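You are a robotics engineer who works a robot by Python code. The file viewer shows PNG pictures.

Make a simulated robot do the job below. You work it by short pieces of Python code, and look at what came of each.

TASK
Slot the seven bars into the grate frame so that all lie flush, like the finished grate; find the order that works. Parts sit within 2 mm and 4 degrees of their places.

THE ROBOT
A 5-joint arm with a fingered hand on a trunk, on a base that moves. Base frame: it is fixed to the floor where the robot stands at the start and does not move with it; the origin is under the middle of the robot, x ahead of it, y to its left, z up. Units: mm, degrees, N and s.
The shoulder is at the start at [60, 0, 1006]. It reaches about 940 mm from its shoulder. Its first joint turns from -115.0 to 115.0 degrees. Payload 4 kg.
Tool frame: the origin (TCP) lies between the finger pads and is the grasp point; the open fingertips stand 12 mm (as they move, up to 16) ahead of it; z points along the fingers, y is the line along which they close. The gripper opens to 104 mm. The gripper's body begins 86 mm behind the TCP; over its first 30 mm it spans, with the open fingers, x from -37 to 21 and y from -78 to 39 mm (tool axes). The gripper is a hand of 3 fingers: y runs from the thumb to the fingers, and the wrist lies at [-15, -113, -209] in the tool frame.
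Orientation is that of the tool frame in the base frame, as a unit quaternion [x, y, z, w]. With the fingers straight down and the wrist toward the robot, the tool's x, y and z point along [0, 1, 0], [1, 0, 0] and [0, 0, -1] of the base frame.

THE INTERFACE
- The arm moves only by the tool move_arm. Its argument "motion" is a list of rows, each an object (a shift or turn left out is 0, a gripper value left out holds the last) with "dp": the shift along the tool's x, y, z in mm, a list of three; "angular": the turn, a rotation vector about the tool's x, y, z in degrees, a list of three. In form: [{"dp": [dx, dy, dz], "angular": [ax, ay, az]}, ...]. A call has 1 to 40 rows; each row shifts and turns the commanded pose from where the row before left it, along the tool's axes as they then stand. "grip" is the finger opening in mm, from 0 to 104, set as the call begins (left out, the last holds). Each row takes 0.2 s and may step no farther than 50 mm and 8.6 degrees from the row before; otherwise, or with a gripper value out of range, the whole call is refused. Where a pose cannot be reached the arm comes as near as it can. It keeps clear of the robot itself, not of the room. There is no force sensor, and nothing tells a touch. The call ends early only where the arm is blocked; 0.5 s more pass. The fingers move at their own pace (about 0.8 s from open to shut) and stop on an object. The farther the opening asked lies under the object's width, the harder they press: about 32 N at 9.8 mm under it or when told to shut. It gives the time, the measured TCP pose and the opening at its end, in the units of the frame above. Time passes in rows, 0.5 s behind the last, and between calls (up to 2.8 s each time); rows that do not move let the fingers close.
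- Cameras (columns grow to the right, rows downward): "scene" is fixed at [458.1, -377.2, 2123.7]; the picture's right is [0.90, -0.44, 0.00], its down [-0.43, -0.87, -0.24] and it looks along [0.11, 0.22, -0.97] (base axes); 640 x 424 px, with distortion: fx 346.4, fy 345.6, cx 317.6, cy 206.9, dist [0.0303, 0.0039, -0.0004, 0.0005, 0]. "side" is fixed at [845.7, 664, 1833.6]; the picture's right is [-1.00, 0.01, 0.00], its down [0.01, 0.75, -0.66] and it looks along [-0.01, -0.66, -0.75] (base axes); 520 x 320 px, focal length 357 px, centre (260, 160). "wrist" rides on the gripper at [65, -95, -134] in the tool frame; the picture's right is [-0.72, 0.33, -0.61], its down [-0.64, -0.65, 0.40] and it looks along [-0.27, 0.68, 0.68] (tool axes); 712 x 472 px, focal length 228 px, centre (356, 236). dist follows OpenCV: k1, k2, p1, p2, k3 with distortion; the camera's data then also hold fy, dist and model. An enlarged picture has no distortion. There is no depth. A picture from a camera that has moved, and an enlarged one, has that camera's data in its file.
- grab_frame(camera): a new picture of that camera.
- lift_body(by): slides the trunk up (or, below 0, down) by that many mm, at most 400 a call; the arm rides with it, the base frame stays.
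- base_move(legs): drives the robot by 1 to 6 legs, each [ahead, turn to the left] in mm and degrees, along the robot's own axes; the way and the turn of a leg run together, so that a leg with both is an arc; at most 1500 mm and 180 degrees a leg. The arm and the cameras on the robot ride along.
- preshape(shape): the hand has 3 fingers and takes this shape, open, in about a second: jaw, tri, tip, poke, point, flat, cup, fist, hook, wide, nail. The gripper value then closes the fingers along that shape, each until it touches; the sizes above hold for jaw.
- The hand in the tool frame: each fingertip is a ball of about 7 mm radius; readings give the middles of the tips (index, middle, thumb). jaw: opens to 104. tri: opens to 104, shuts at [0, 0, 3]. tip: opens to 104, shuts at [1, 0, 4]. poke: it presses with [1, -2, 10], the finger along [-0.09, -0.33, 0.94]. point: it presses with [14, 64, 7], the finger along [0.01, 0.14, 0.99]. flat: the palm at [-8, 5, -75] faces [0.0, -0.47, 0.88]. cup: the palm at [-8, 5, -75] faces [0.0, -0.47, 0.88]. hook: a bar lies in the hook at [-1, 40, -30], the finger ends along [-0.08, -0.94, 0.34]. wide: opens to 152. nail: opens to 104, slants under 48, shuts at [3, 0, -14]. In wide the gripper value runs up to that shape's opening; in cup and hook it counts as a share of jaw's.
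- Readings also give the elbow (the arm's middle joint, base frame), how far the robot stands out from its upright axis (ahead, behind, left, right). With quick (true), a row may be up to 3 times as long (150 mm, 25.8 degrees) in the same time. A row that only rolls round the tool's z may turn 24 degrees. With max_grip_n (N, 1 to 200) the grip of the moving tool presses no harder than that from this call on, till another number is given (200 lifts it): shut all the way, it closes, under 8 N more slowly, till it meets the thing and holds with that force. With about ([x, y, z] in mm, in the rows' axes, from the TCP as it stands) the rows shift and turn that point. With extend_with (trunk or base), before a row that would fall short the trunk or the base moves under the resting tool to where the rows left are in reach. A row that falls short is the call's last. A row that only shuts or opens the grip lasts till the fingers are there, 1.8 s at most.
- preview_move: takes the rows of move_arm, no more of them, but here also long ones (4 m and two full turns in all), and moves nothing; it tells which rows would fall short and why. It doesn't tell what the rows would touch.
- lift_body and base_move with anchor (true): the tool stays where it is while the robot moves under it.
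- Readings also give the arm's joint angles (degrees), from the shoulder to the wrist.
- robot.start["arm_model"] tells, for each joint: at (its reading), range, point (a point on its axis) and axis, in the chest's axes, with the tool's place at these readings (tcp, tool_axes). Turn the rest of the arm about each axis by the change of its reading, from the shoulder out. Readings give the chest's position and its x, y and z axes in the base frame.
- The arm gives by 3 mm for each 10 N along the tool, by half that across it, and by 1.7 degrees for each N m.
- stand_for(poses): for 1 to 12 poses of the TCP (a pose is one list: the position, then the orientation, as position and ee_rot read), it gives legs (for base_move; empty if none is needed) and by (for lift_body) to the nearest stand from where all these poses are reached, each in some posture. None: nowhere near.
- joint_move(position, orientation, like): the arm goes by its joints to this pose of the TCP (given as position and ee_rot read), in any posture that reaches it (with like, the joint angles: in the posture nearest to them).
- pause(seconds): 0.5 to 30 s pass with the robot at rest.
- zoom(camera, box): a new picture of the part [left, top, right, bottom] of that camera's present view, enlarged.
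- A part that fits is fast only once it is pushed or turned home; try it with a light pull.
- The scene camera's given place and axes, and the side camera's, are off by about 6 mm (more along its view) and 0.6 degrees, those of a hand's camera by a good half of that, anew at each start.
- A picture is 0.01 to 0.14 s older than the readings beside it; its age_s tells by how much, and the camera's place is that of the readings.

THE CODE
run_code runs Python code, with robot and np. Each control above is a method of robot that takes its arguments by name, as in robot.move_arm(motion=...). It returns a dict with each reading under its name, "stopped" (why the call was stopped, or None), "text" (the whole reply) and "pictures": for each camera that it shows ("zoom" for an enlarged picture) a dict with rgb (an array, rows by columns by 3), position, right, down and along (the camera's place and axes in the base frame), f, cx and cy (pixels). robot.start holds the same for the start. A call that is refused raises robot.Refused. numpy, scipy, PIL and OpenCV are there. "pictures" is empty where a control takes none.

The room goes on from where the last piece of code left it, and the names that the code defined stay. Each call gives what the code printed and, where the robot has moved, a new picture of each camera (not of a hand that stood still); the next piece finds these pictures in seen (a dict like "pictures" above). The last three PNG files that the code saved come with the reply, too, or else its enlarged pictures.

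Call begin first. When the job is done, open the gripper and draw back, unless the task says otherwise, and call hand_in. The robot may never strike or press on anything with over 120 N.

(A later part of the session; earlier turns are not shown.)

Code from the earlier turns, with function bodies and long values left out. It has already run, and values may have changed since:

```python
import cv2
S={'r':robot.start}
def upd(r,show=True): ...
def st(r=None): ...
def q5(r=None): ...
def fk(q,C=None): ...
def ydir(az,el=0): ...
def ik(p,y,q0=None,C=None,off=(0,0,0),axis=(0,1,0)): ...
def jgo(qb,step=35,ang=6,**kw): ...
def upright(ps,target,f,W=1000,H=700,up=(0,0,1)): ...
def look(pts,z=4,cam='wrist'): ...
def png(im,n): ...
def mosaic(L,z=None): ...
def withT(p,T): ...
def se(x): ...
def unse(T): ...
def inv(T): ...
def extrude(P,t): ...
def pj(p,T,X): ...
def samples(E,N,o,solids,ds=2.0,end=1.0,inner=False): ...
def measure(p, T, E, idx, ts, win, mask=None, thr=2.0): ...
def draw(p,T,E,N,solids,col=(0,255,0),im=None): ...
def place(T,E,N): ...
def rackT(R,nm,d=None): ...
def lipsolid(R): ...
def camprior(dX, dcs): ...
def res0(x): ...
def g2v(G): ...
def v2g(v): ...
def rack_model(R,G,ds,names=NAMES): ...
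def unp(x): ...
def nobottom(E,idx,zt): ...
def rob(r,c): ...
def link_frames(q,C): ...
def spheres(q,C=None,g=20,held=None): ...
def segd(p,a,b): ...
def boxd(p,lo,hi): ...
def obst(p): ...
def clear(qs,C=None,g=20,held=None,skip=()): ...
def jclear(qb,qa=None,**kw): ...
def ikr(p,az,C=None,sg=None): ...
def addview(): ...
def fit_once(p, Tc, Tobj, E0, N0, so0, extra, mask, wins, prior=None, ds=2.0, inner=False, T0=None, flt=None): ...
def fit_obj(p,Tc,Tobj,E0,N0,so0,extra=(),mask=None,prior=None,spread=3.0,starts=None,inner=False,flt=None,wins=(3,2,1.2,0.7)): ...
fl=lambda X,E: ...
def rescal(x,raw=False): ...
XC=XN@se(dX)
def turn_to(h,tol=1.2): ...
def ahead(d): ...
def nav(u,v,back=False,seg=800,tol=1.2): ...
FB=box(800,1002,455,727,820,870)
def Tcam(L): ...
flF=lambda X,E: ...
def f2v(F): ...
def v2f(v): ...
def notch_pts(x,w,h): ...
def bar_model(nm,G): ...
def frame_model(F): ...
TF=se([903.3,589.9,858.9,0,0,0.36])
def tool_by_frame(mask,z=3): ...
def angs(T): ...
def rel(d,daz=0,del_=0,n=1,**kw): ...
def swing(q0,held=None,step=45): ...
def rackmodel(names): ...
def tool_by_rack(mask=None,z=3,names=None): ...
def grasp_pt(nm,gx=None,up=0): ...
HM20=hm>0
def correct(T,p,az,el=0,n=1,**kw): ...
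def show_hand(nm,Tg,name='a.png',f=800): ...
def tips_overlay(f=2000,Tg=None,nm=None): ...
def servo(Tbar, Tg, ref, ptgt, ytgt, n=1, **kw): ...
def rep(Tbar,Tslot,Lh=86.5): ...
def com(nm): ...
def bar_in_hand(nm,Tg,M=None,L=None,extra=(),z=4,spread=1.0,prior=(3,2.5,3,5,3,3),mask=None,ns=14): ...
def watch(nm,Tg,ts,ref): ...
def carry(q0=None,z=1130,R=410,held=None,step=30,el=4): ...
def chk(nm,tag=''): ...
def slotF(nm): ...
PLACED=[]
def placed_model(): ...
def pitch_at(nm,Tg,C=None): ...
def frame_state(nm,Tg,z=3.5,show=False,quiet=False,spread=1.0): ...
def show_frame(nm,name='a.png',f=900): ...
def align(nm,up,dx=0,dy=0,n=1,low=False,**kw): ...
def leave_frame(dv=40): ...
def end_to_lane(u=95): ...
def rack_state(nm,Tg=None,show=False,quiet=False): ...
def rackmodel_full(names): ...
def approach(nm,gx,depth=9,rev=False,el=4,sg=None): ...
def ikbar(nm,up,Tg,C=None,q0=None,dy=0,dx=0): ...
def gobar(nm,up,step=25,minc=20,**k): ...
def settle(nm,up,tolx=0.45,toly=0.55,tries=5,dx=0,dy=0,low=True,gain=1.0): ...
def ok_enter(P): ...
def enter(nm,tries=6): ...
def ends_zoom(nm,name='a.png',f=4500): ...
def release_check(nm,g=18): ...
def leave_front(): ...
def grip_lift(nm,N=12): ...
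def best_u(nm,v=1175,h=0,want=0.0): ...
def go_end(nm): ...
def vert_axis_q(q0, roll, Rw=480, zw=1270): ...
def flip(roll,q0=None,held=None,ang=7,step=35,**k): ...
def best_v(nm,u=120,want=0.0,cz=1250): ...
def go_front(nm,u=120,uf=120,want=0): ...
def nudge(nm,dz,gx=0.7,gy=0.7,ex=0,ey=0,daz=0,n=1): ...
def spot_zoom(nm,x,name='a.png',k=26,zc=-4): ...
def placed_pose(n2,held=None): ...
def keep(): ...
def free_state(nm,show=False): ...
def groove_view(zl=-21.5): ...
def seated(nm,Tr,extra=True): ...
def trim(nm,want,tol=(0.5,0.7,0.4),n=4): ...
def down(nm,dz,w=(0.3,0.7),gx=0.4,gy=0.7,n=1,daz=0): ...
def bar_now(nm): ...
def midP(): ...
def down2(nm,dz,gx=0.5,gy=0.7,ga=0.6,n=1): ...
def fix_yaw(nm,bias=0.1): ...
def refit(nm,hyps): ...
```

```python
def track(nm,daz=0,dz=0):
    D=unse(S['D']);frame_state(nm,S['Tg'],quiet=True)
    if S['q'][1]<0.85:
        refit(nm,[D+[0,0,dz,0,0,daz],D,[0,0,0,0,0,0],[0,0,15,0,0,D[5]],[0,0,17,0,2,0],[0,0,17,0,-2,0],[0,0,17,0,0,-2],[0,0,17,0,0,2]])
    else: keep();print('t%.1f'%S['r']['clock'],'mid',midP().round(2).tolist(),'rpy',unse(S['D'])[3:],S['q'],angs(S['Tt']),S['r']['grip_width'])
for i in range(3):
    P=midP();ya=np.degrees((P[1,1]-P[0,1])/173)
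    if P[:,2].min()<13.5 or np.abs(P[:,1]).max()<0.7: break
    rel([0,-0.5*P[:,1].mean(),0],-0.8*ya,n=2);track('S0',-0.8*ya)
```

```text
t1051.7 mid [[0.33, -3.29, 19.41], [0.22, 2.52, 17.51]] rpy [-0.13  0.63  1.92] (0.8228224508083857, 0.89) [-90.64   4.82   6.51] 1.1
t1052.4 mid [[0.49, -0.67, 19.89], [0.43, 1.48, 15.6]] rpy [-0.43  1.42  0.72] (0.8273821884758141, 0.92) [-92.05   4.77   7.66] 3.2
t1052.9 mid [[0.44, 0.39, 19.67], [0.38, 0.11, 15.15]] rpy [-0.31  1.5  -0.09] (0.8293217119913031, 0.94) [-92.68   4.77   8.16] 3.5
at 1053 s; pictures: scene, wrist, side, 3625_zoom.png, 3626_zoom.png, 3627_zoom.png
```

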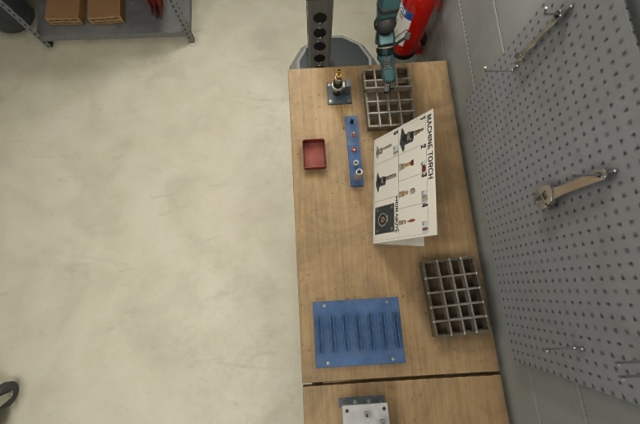

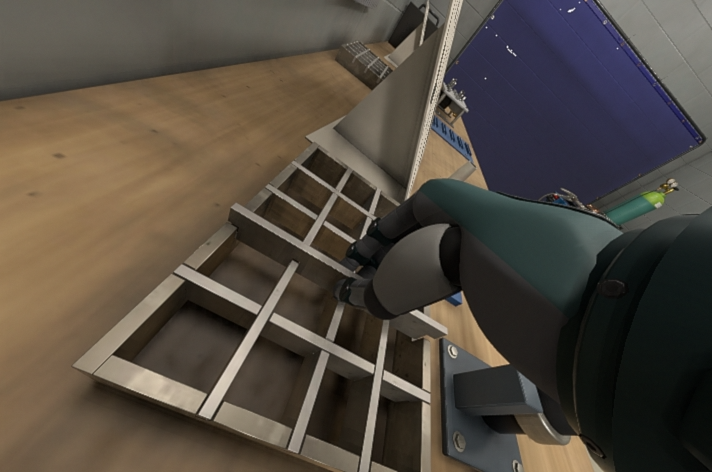

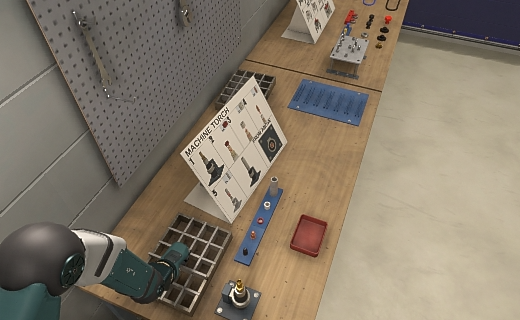

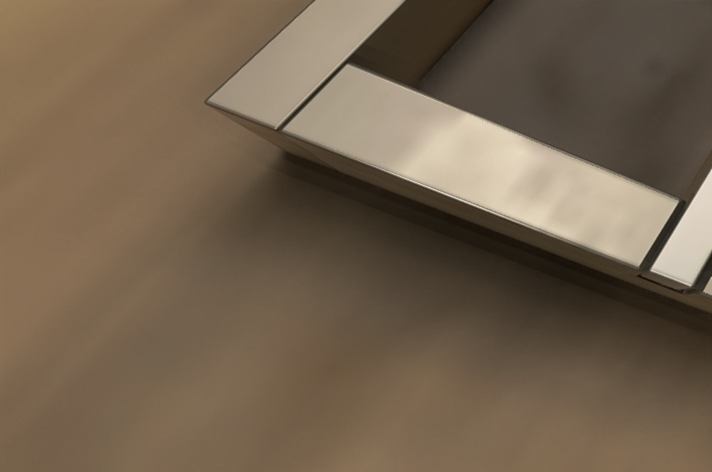

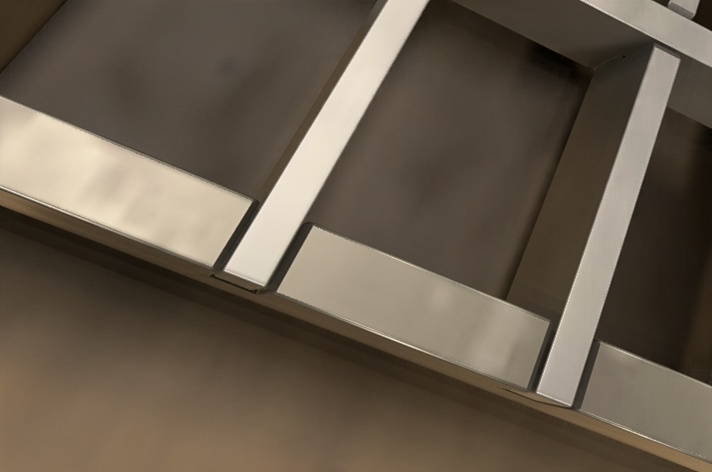

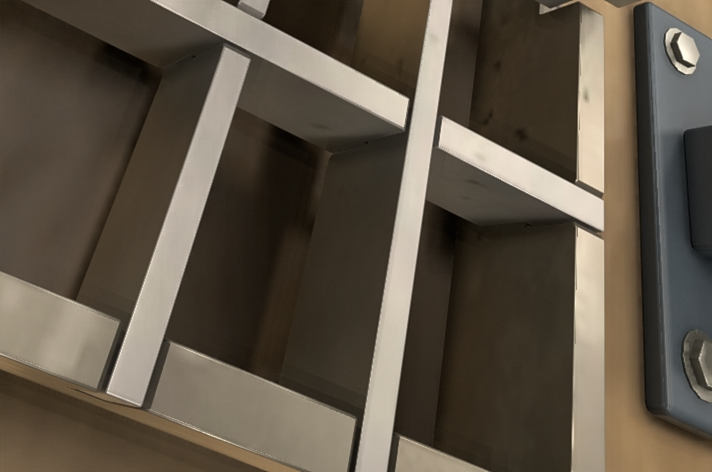

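```python
for N in (3,2,1):
    upd(robot.move_arm(motion=[{},{},{}],max_grip_n=N),False);track('S0',0,-3)
    P=midP()
    if P[:,2].max()<13 or np.abs(P[:,1]).max()>1.3: break
show_frame('S0')
```

```text
t1053.6 mid [[0.46, 0.32, 20.06], [0.38, -0.14, 14.9]] rpy [-0.07  1.71 -0.15] (0.8264011679641771, 0.93) [-92.67   4.78   8.15] 3.5
t1054.7 mid [[0.46, 1.18, 17.83], [0.36, -0.64, 12.09]] rpy [-0.57  1.9  -0.59] (0.8294407350986461, 0.92) [-92.67   4.8    8.16] 1.9
t1055.4 mid [[0.53, 0.1, 14.74], [0.49, -0.59, 11.08]] rpy [-3.1   1.22 -0.2 ] (0.8299841812323929, 0.91) [-92.67   4.77   8.16] 2.7
at 1055 s; pictures: scene, wrist, side, a.png
```

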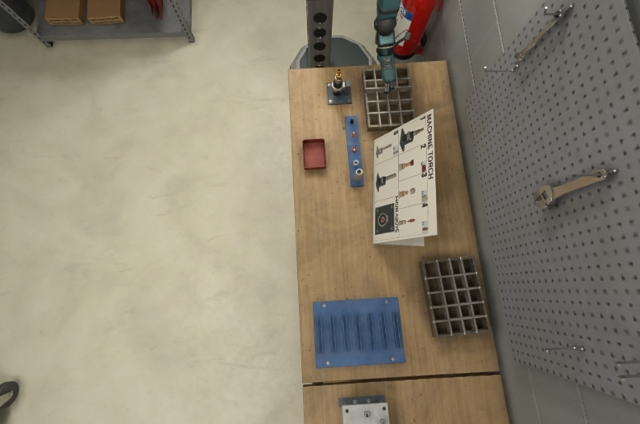

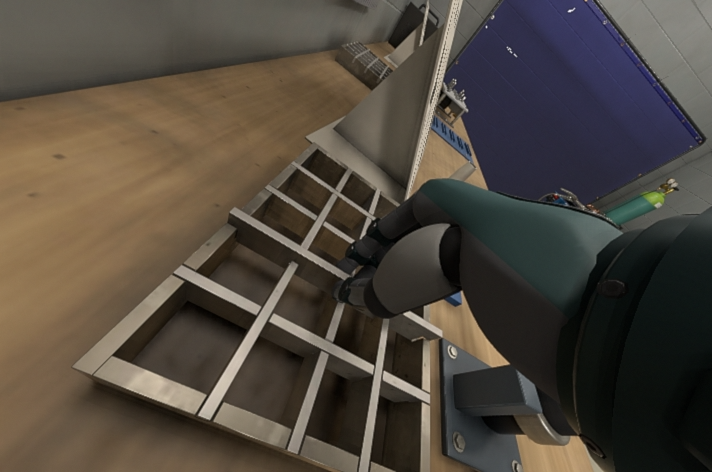

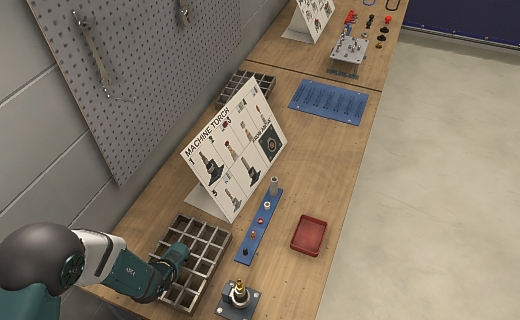

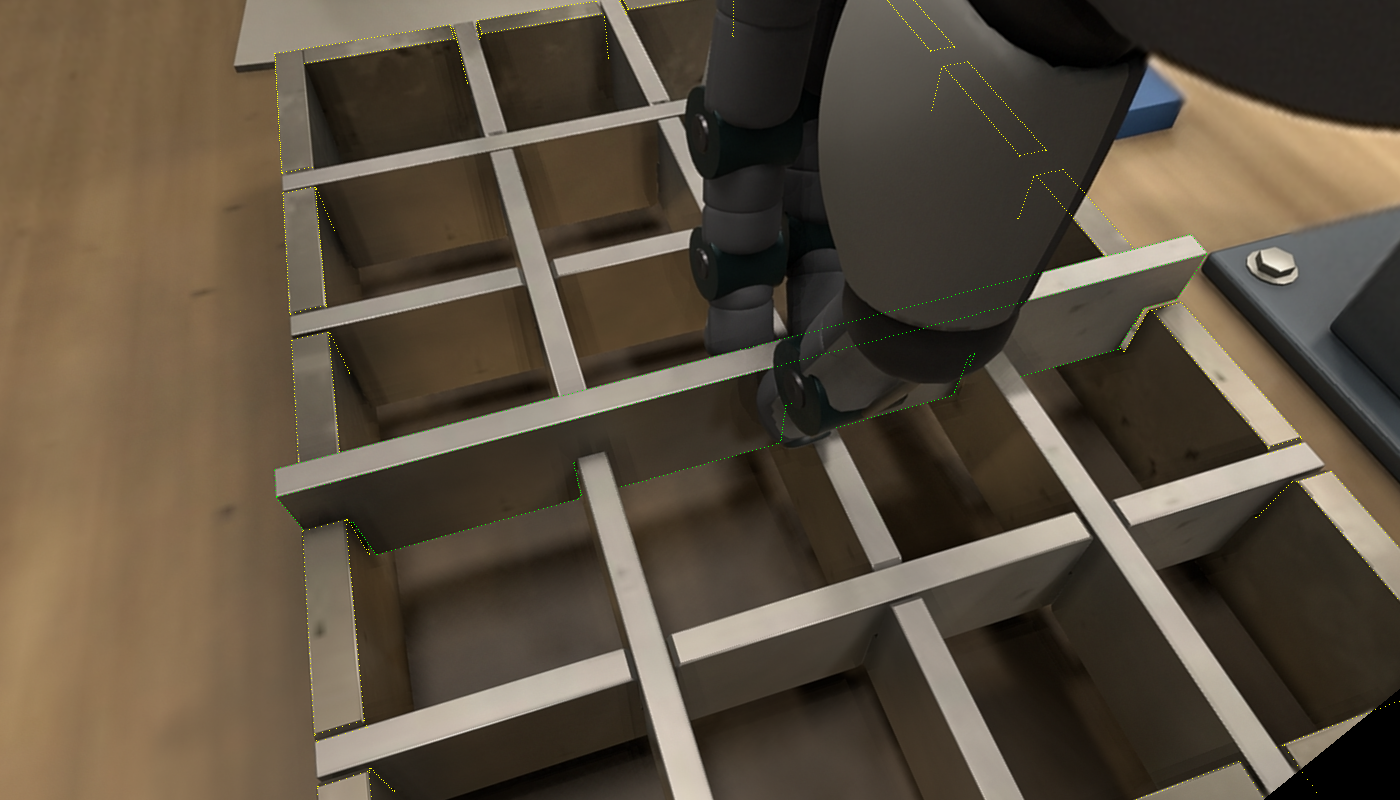

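```python
upd(robot.move_arm(motion=[{},{}],grip=16,max_grip_n=8),False);rel([0,0,38],n=2)
Tn=se([0,0,38,0,0,0])@S['Tt'];frame_state('S0',inv(Tn)@TF@slotF('S0'),show=True);print(S['q'])
```

```text
t1057.4 A [ 0.4  -0.01  0.12] B [ 0.39 -0.64 -1.56] rpy [ 0.1   0.56 -0.21] | frame 396 481 bar 227 0.86 | tool [-92.7    4.8    8.07] w 15.2
(0.8234663124622882, 0.86)
at 1057 s; pictures: scene, wrist, side, a.png
```

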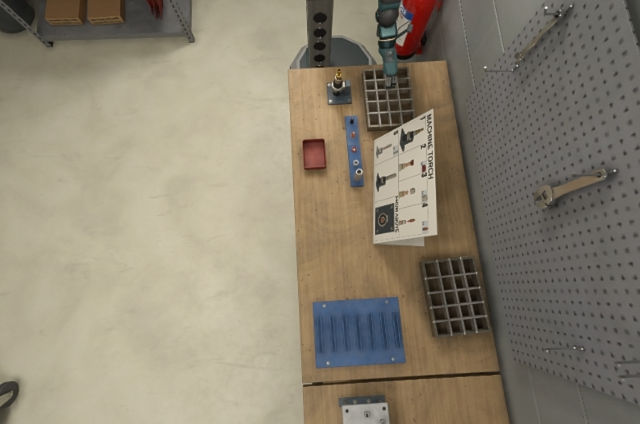

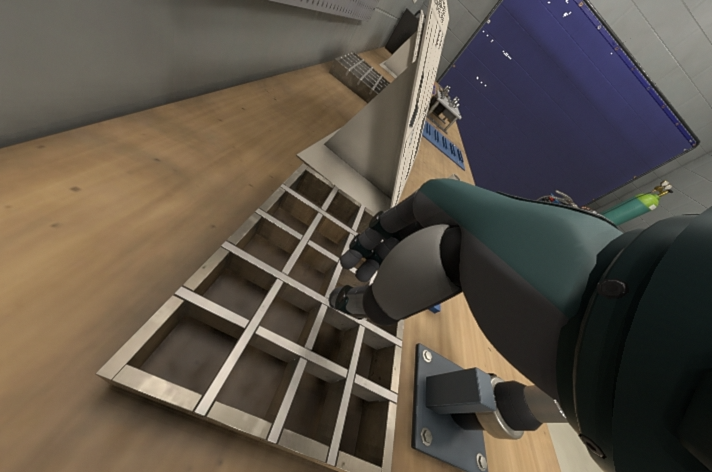

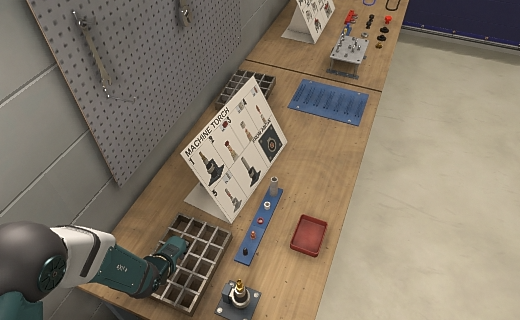

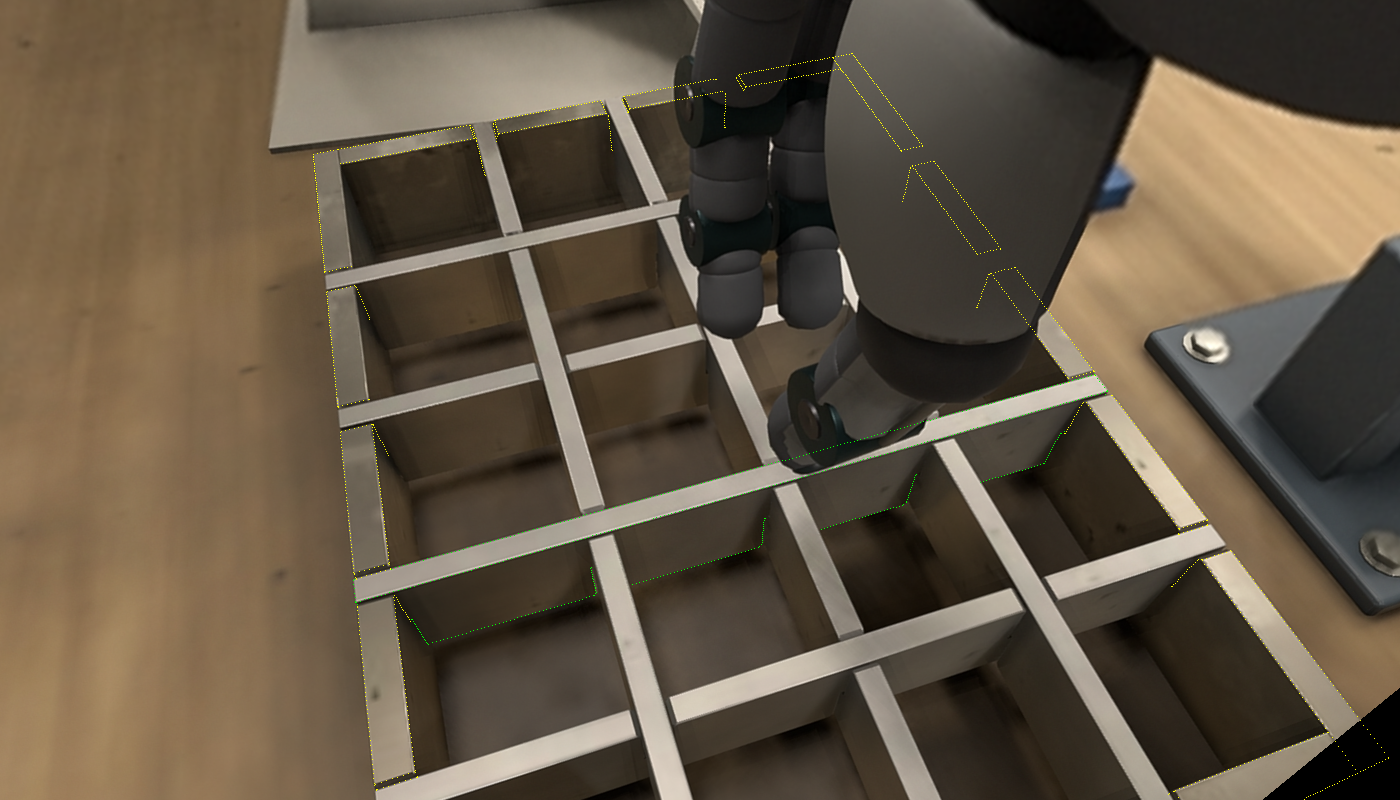

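```python
PLACED.append('S0');rel([0,0,30],n=2)
def survey(name):
    L=look(FB,4);M=mosaic(L);S['L']=L;S['M']=M;E,N,so=placed_model();Tt=Tcam(L)@inv(XC)
    T,scr,sg,n,med=fit_obj(M,Tcam(L),TF,E,N,so,mask=HM20,spread=1.5,prior=[2,2,2,.3,.3,.3]);print('frame vs readings',unse(inv(TF)@T),round(scr),n);S['Tt']=TF@inv(T)@Tt
    for n2 in PLACED: placed_pose(n2)
    u=upright([withT(M,S['Tt']@XC)],TF[:3,3]+[0,0,-10],1000,1400,900);png(u['rgb'],name)
T=fk(q5());q,e=ik([835,600,965],ydir(-91,4));c=jclear(q);print(c);assert e<0.3 and min(v[0] for v in c.values())>25;jgo(q,step=25,show=False);survey('a.png')
q,e=ik([900,705,945],ydir(-91,4));c=jclear(q);print(c);assert e<0.3 and min(v[0] for v in c.values())>25;jgo(q,step=25,show=False);survey('b.png')
```

```text
{'torch': (81, 'hand1'), 'parts': (94, 'hand1'), 'bench': (102, 'hand2'), 'sign': (144, 'hand3')}
frame vs readings [-0.28 -0.48 -0.77  0.02 -0.16 -0.03] 446 503
S3 [-0.09 -0.3   0.05 -0.   -0.    0.01] (272, np.float64(0.81), 0.044)
L2 [ 0.15 -0.1  -0.    0.13 -0.01 -0.06] (345, np.float64(1.75), 0.052)
S1 [-0.   -0.2  -0.08  0.13  0.01 -0.02] (272, np.float64(0.88), 0.022)
L1 [ 0.04  0.16 -0.04 -0.08 -0.01 -0.  ] (353, np.float64(0.83), 0.043)
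S2 [ 0.03 -0.15 -0.01  0.01  0.08  0.06] (266, np.float64(0.79), 0.061)
L0 [ 0.02  0.02 -0.07 -0.01  0.    0.02] (310, np.float64(0.73), 0.023)
S0 [ 0.14 -0.04 -0.06  0.01  0.01  0.02] (303, np.float64(0.86), 0.024)
{'torch': (83, 'hand1'), 'parts': (95, 'hand1'), 'bench': (107, 'hand2'), 'sign': (146, 'hand3')}
frame vs readings [-1.41 -0.83  0.87 -0.06  0.17 -0.15] 469 552
S3 [-0.03 -0.13  0.12 -0.05 -0.02 -0.01] (146, np.float64(0.75), 0.076)
L2 [ 0.   -0.13  0.    0.09  0.03 -0.01] (227, np.float64(0.72), 0.062)
S1 [-0.21 -0.    0.08 -0.29 -0.01 -0.01] (159, np.float64(0.75), 0.044)
L1 [ 0.05  0.1  -0.03  0.14  0.03  0.03] (197, np.float64(0.92), 0.034)
S2 [-0.05 -0.01  0.08  0.15  0.02  0.02] (147, np.float64(0.68), 0.093)
L0 [ 0.04 -0.07  0.03  0.    0.02  0.04] (42, np.float64(0.88), 0.053)
S0 [ 0.36  0.04 -0.09 -0.28 -0.01  0.  ] (164, np.float64(0.84), 0.032)
at 1062 s; pictures: scene, wrist, side, a.png, b.png
```

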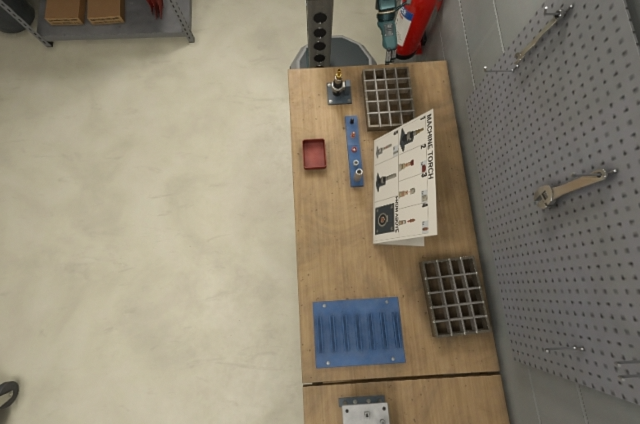

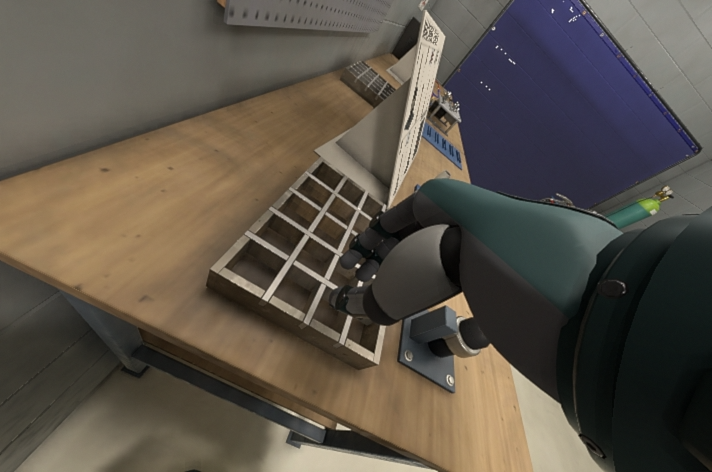

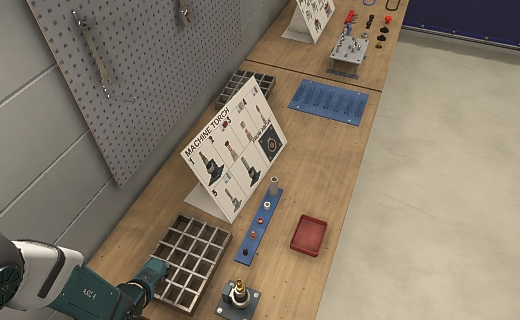

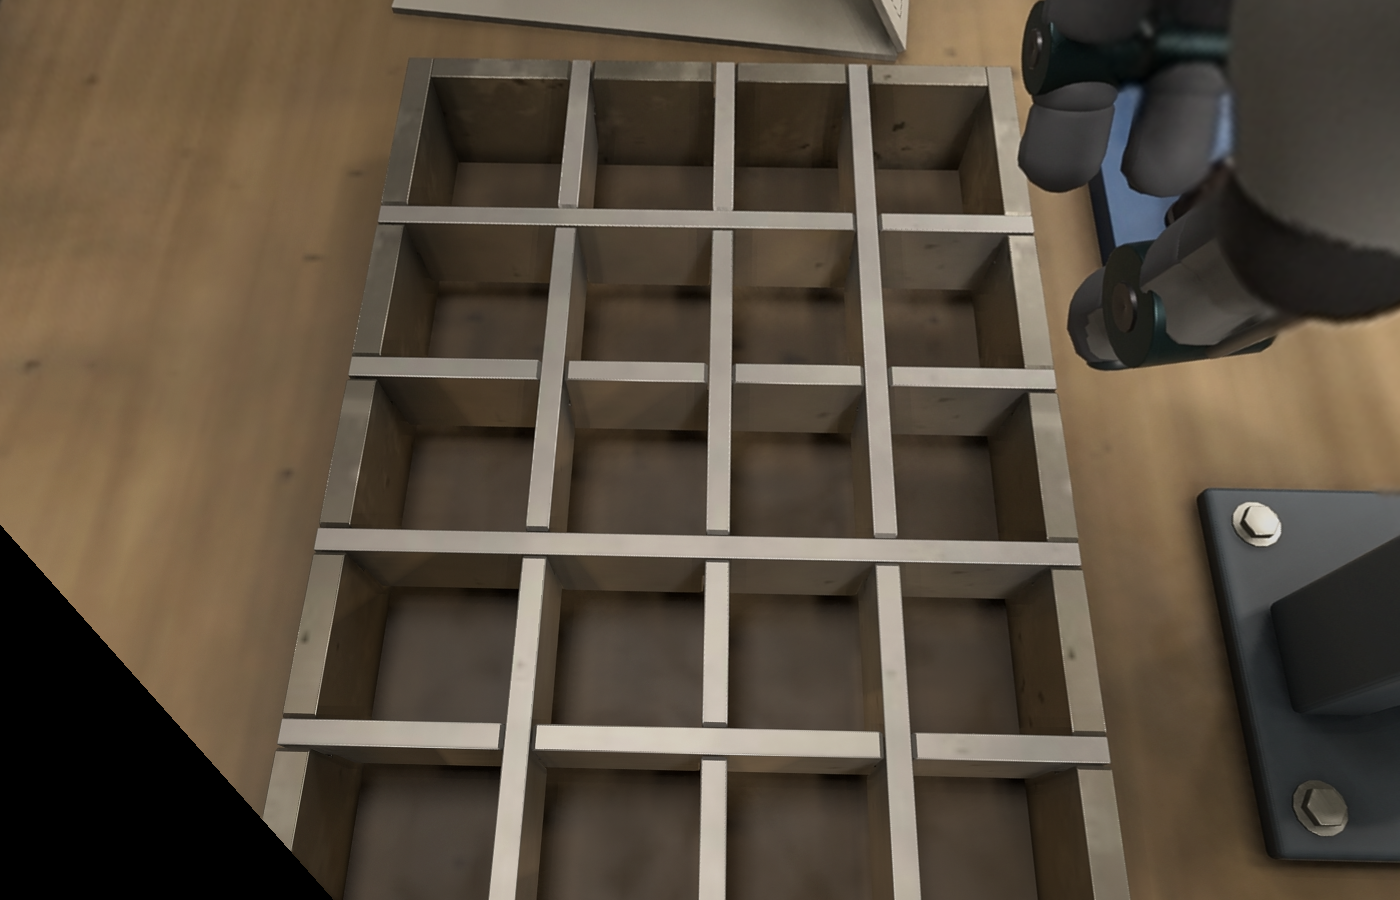

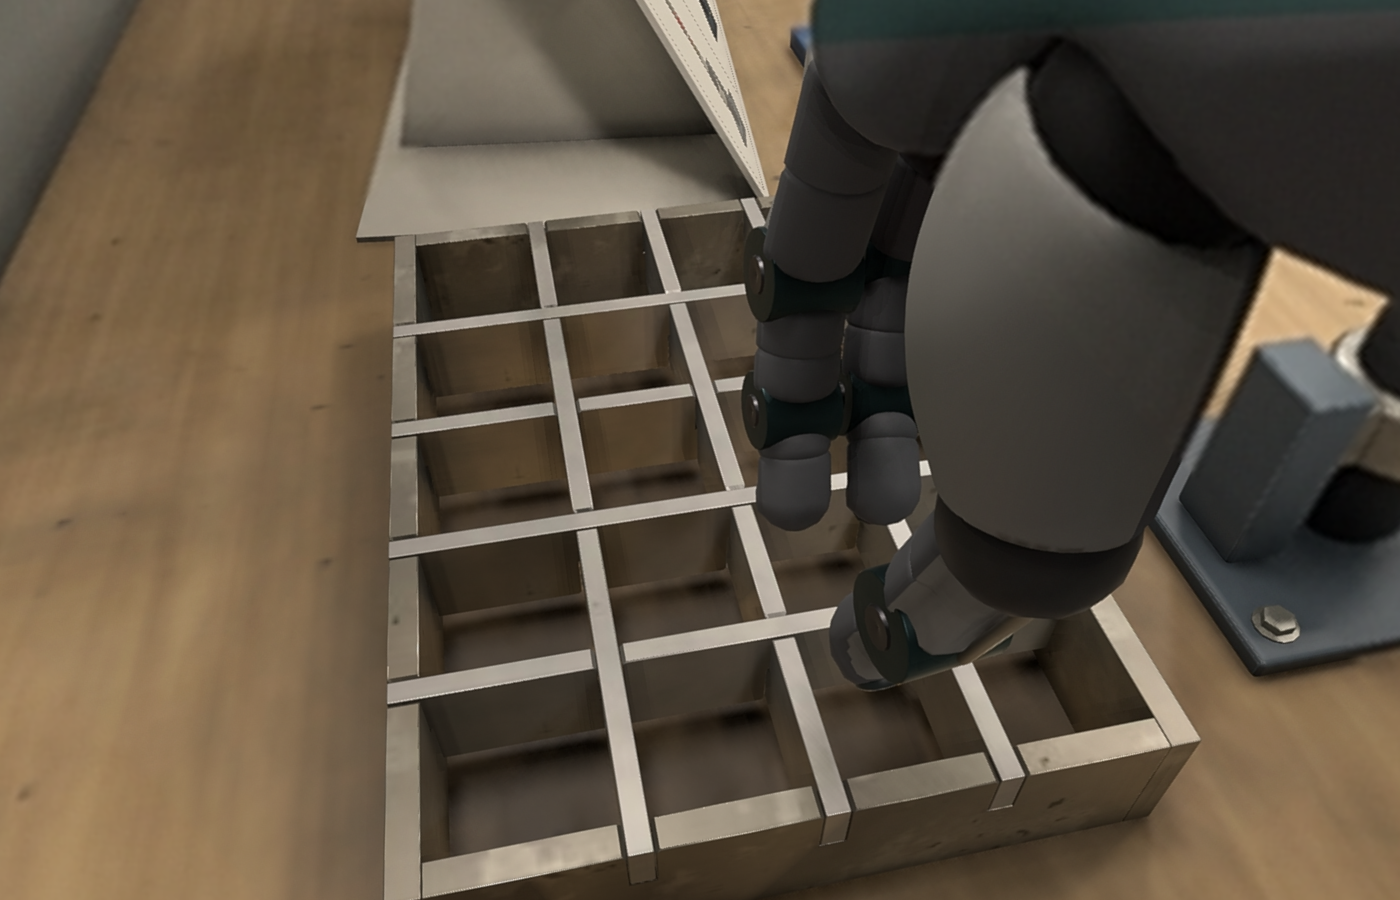

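```python
rel([0,20,80],n=3);carry(86);ahead(-300);upd(robot.move_arm(motion=[{}]*5,grip=104),False);upd(robot.pause(seconds=2),False);st()
rows=[]
for cam,bx in (('scene',(280,0,520,424)),('side',(100,0,420,320))):
    a=robot.start['pictures'][cam]['rgb'];b=robot.grab_frame(camera=cam)['pictures'][cam]['rgb']
    d=np.clip(np.abs(cv2.GaussianBlur(a,(3,3),0).astype(int)-cv2.GaussianBlur(b,(3,3),0))*3,0,255).astype(np.uint8)
    im=np.hstack([x[bx[1]:bx[3],bx[0]:bx[2]] for x in (a,b,d)]);png(cv2.resize(im,None,fx=1.8,fy=1.8,interpolation=cv2.INTER_CUBIC),cam+'_cmp.png')
r=robot.zoom(camera='side',box=[115,200,265,320]);png(r['pictures']['zoom']['rgb'],'c.png')
```

```text
t 1074.8 stop None tcp [ 545.09  758.69 1129.8 ] yaz -96.33 yel 4.06 xel 8.04 grip 95.9 base [ 440.07 1165.28   -0.73] cz 1248.9 q [86.0, -0.5, 144.1, -5.3, 12.0]
at 1078 s; pictures: scene, wrist, side, scene_cmp.png, side_cmp.png, c.png
```

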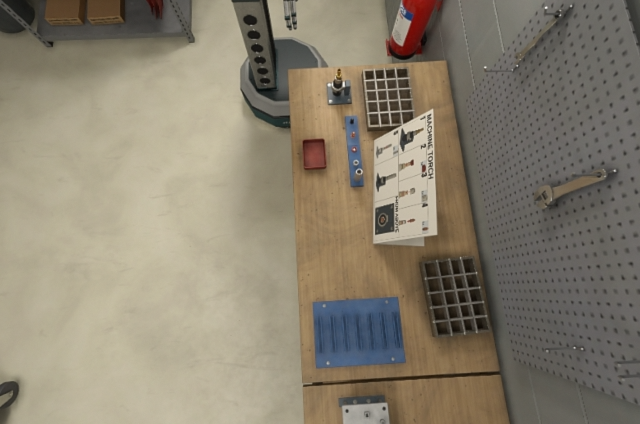

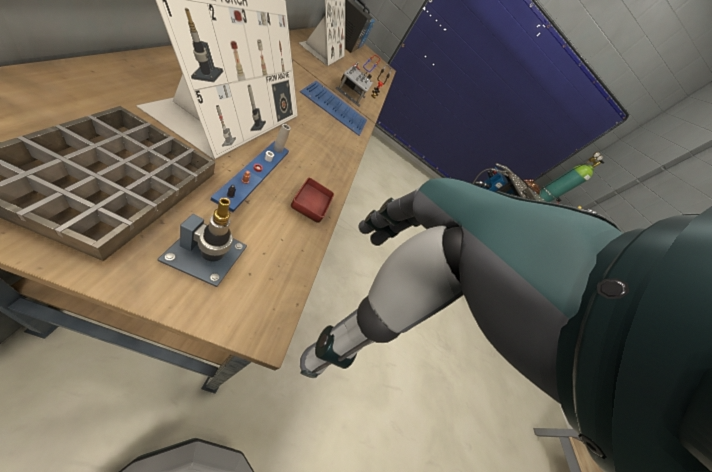

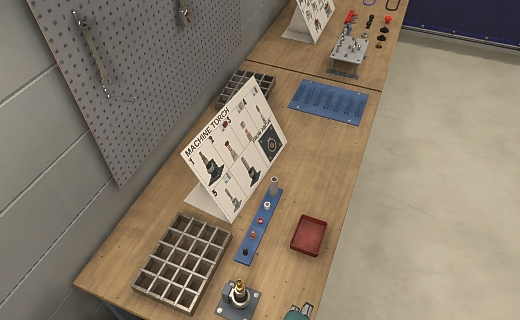

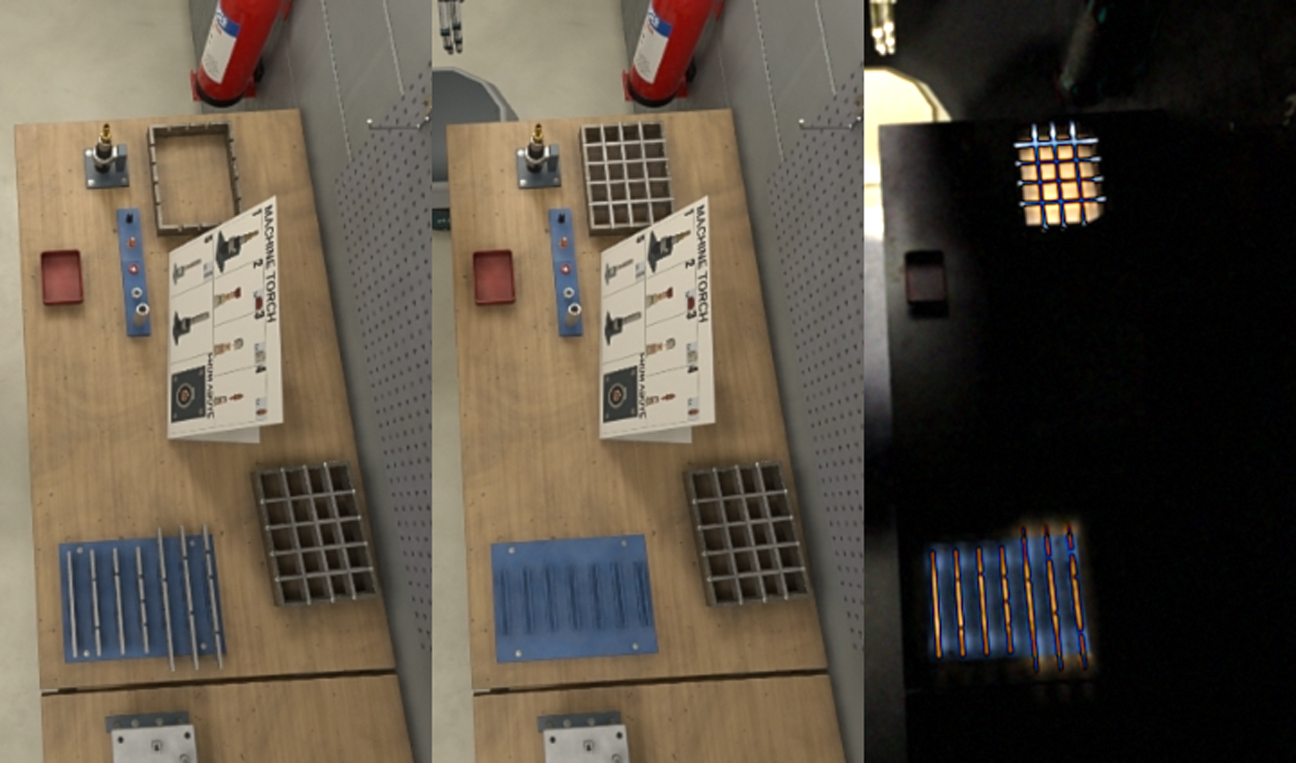

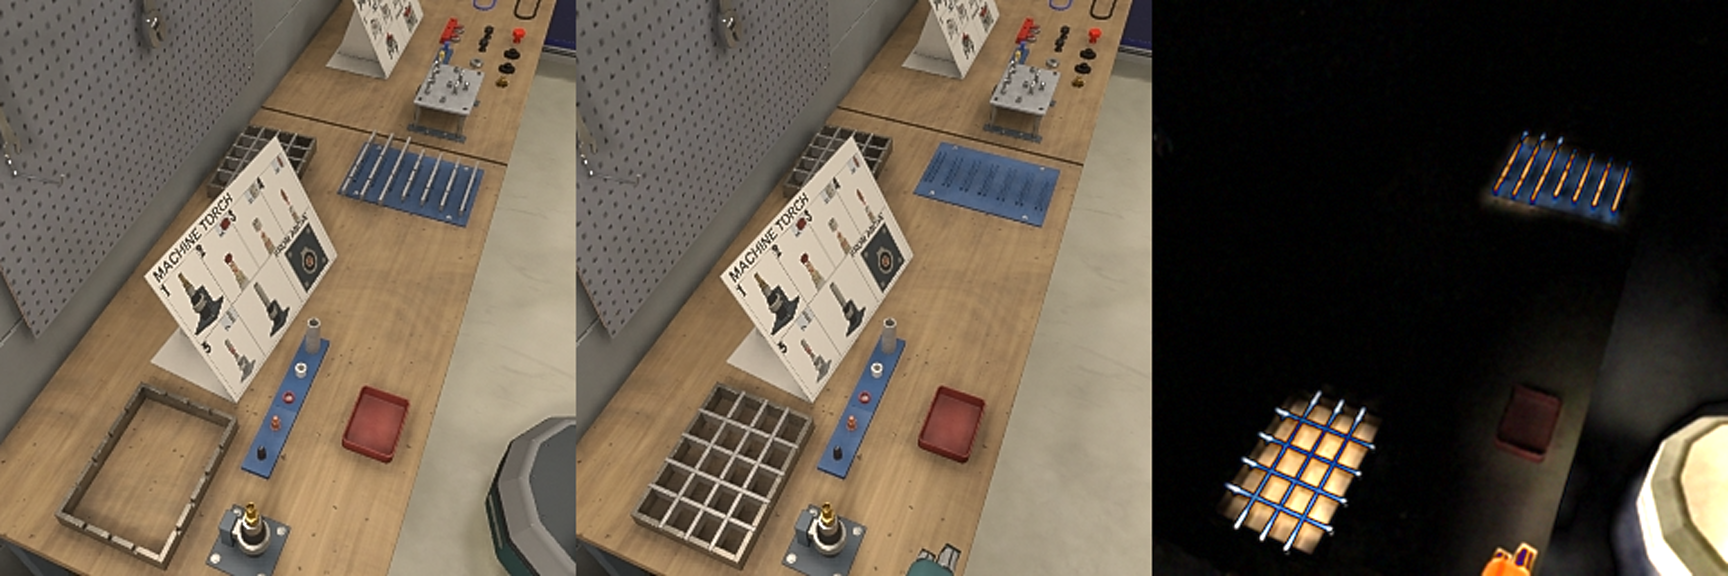

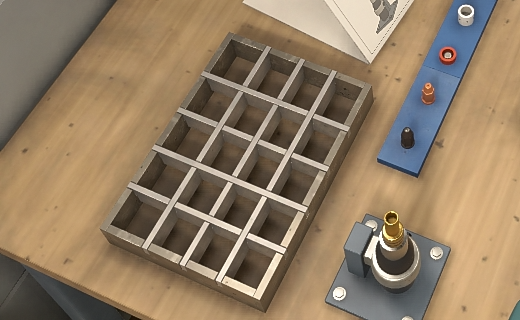

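Request:
hand_in()

```text
Handed in.
```

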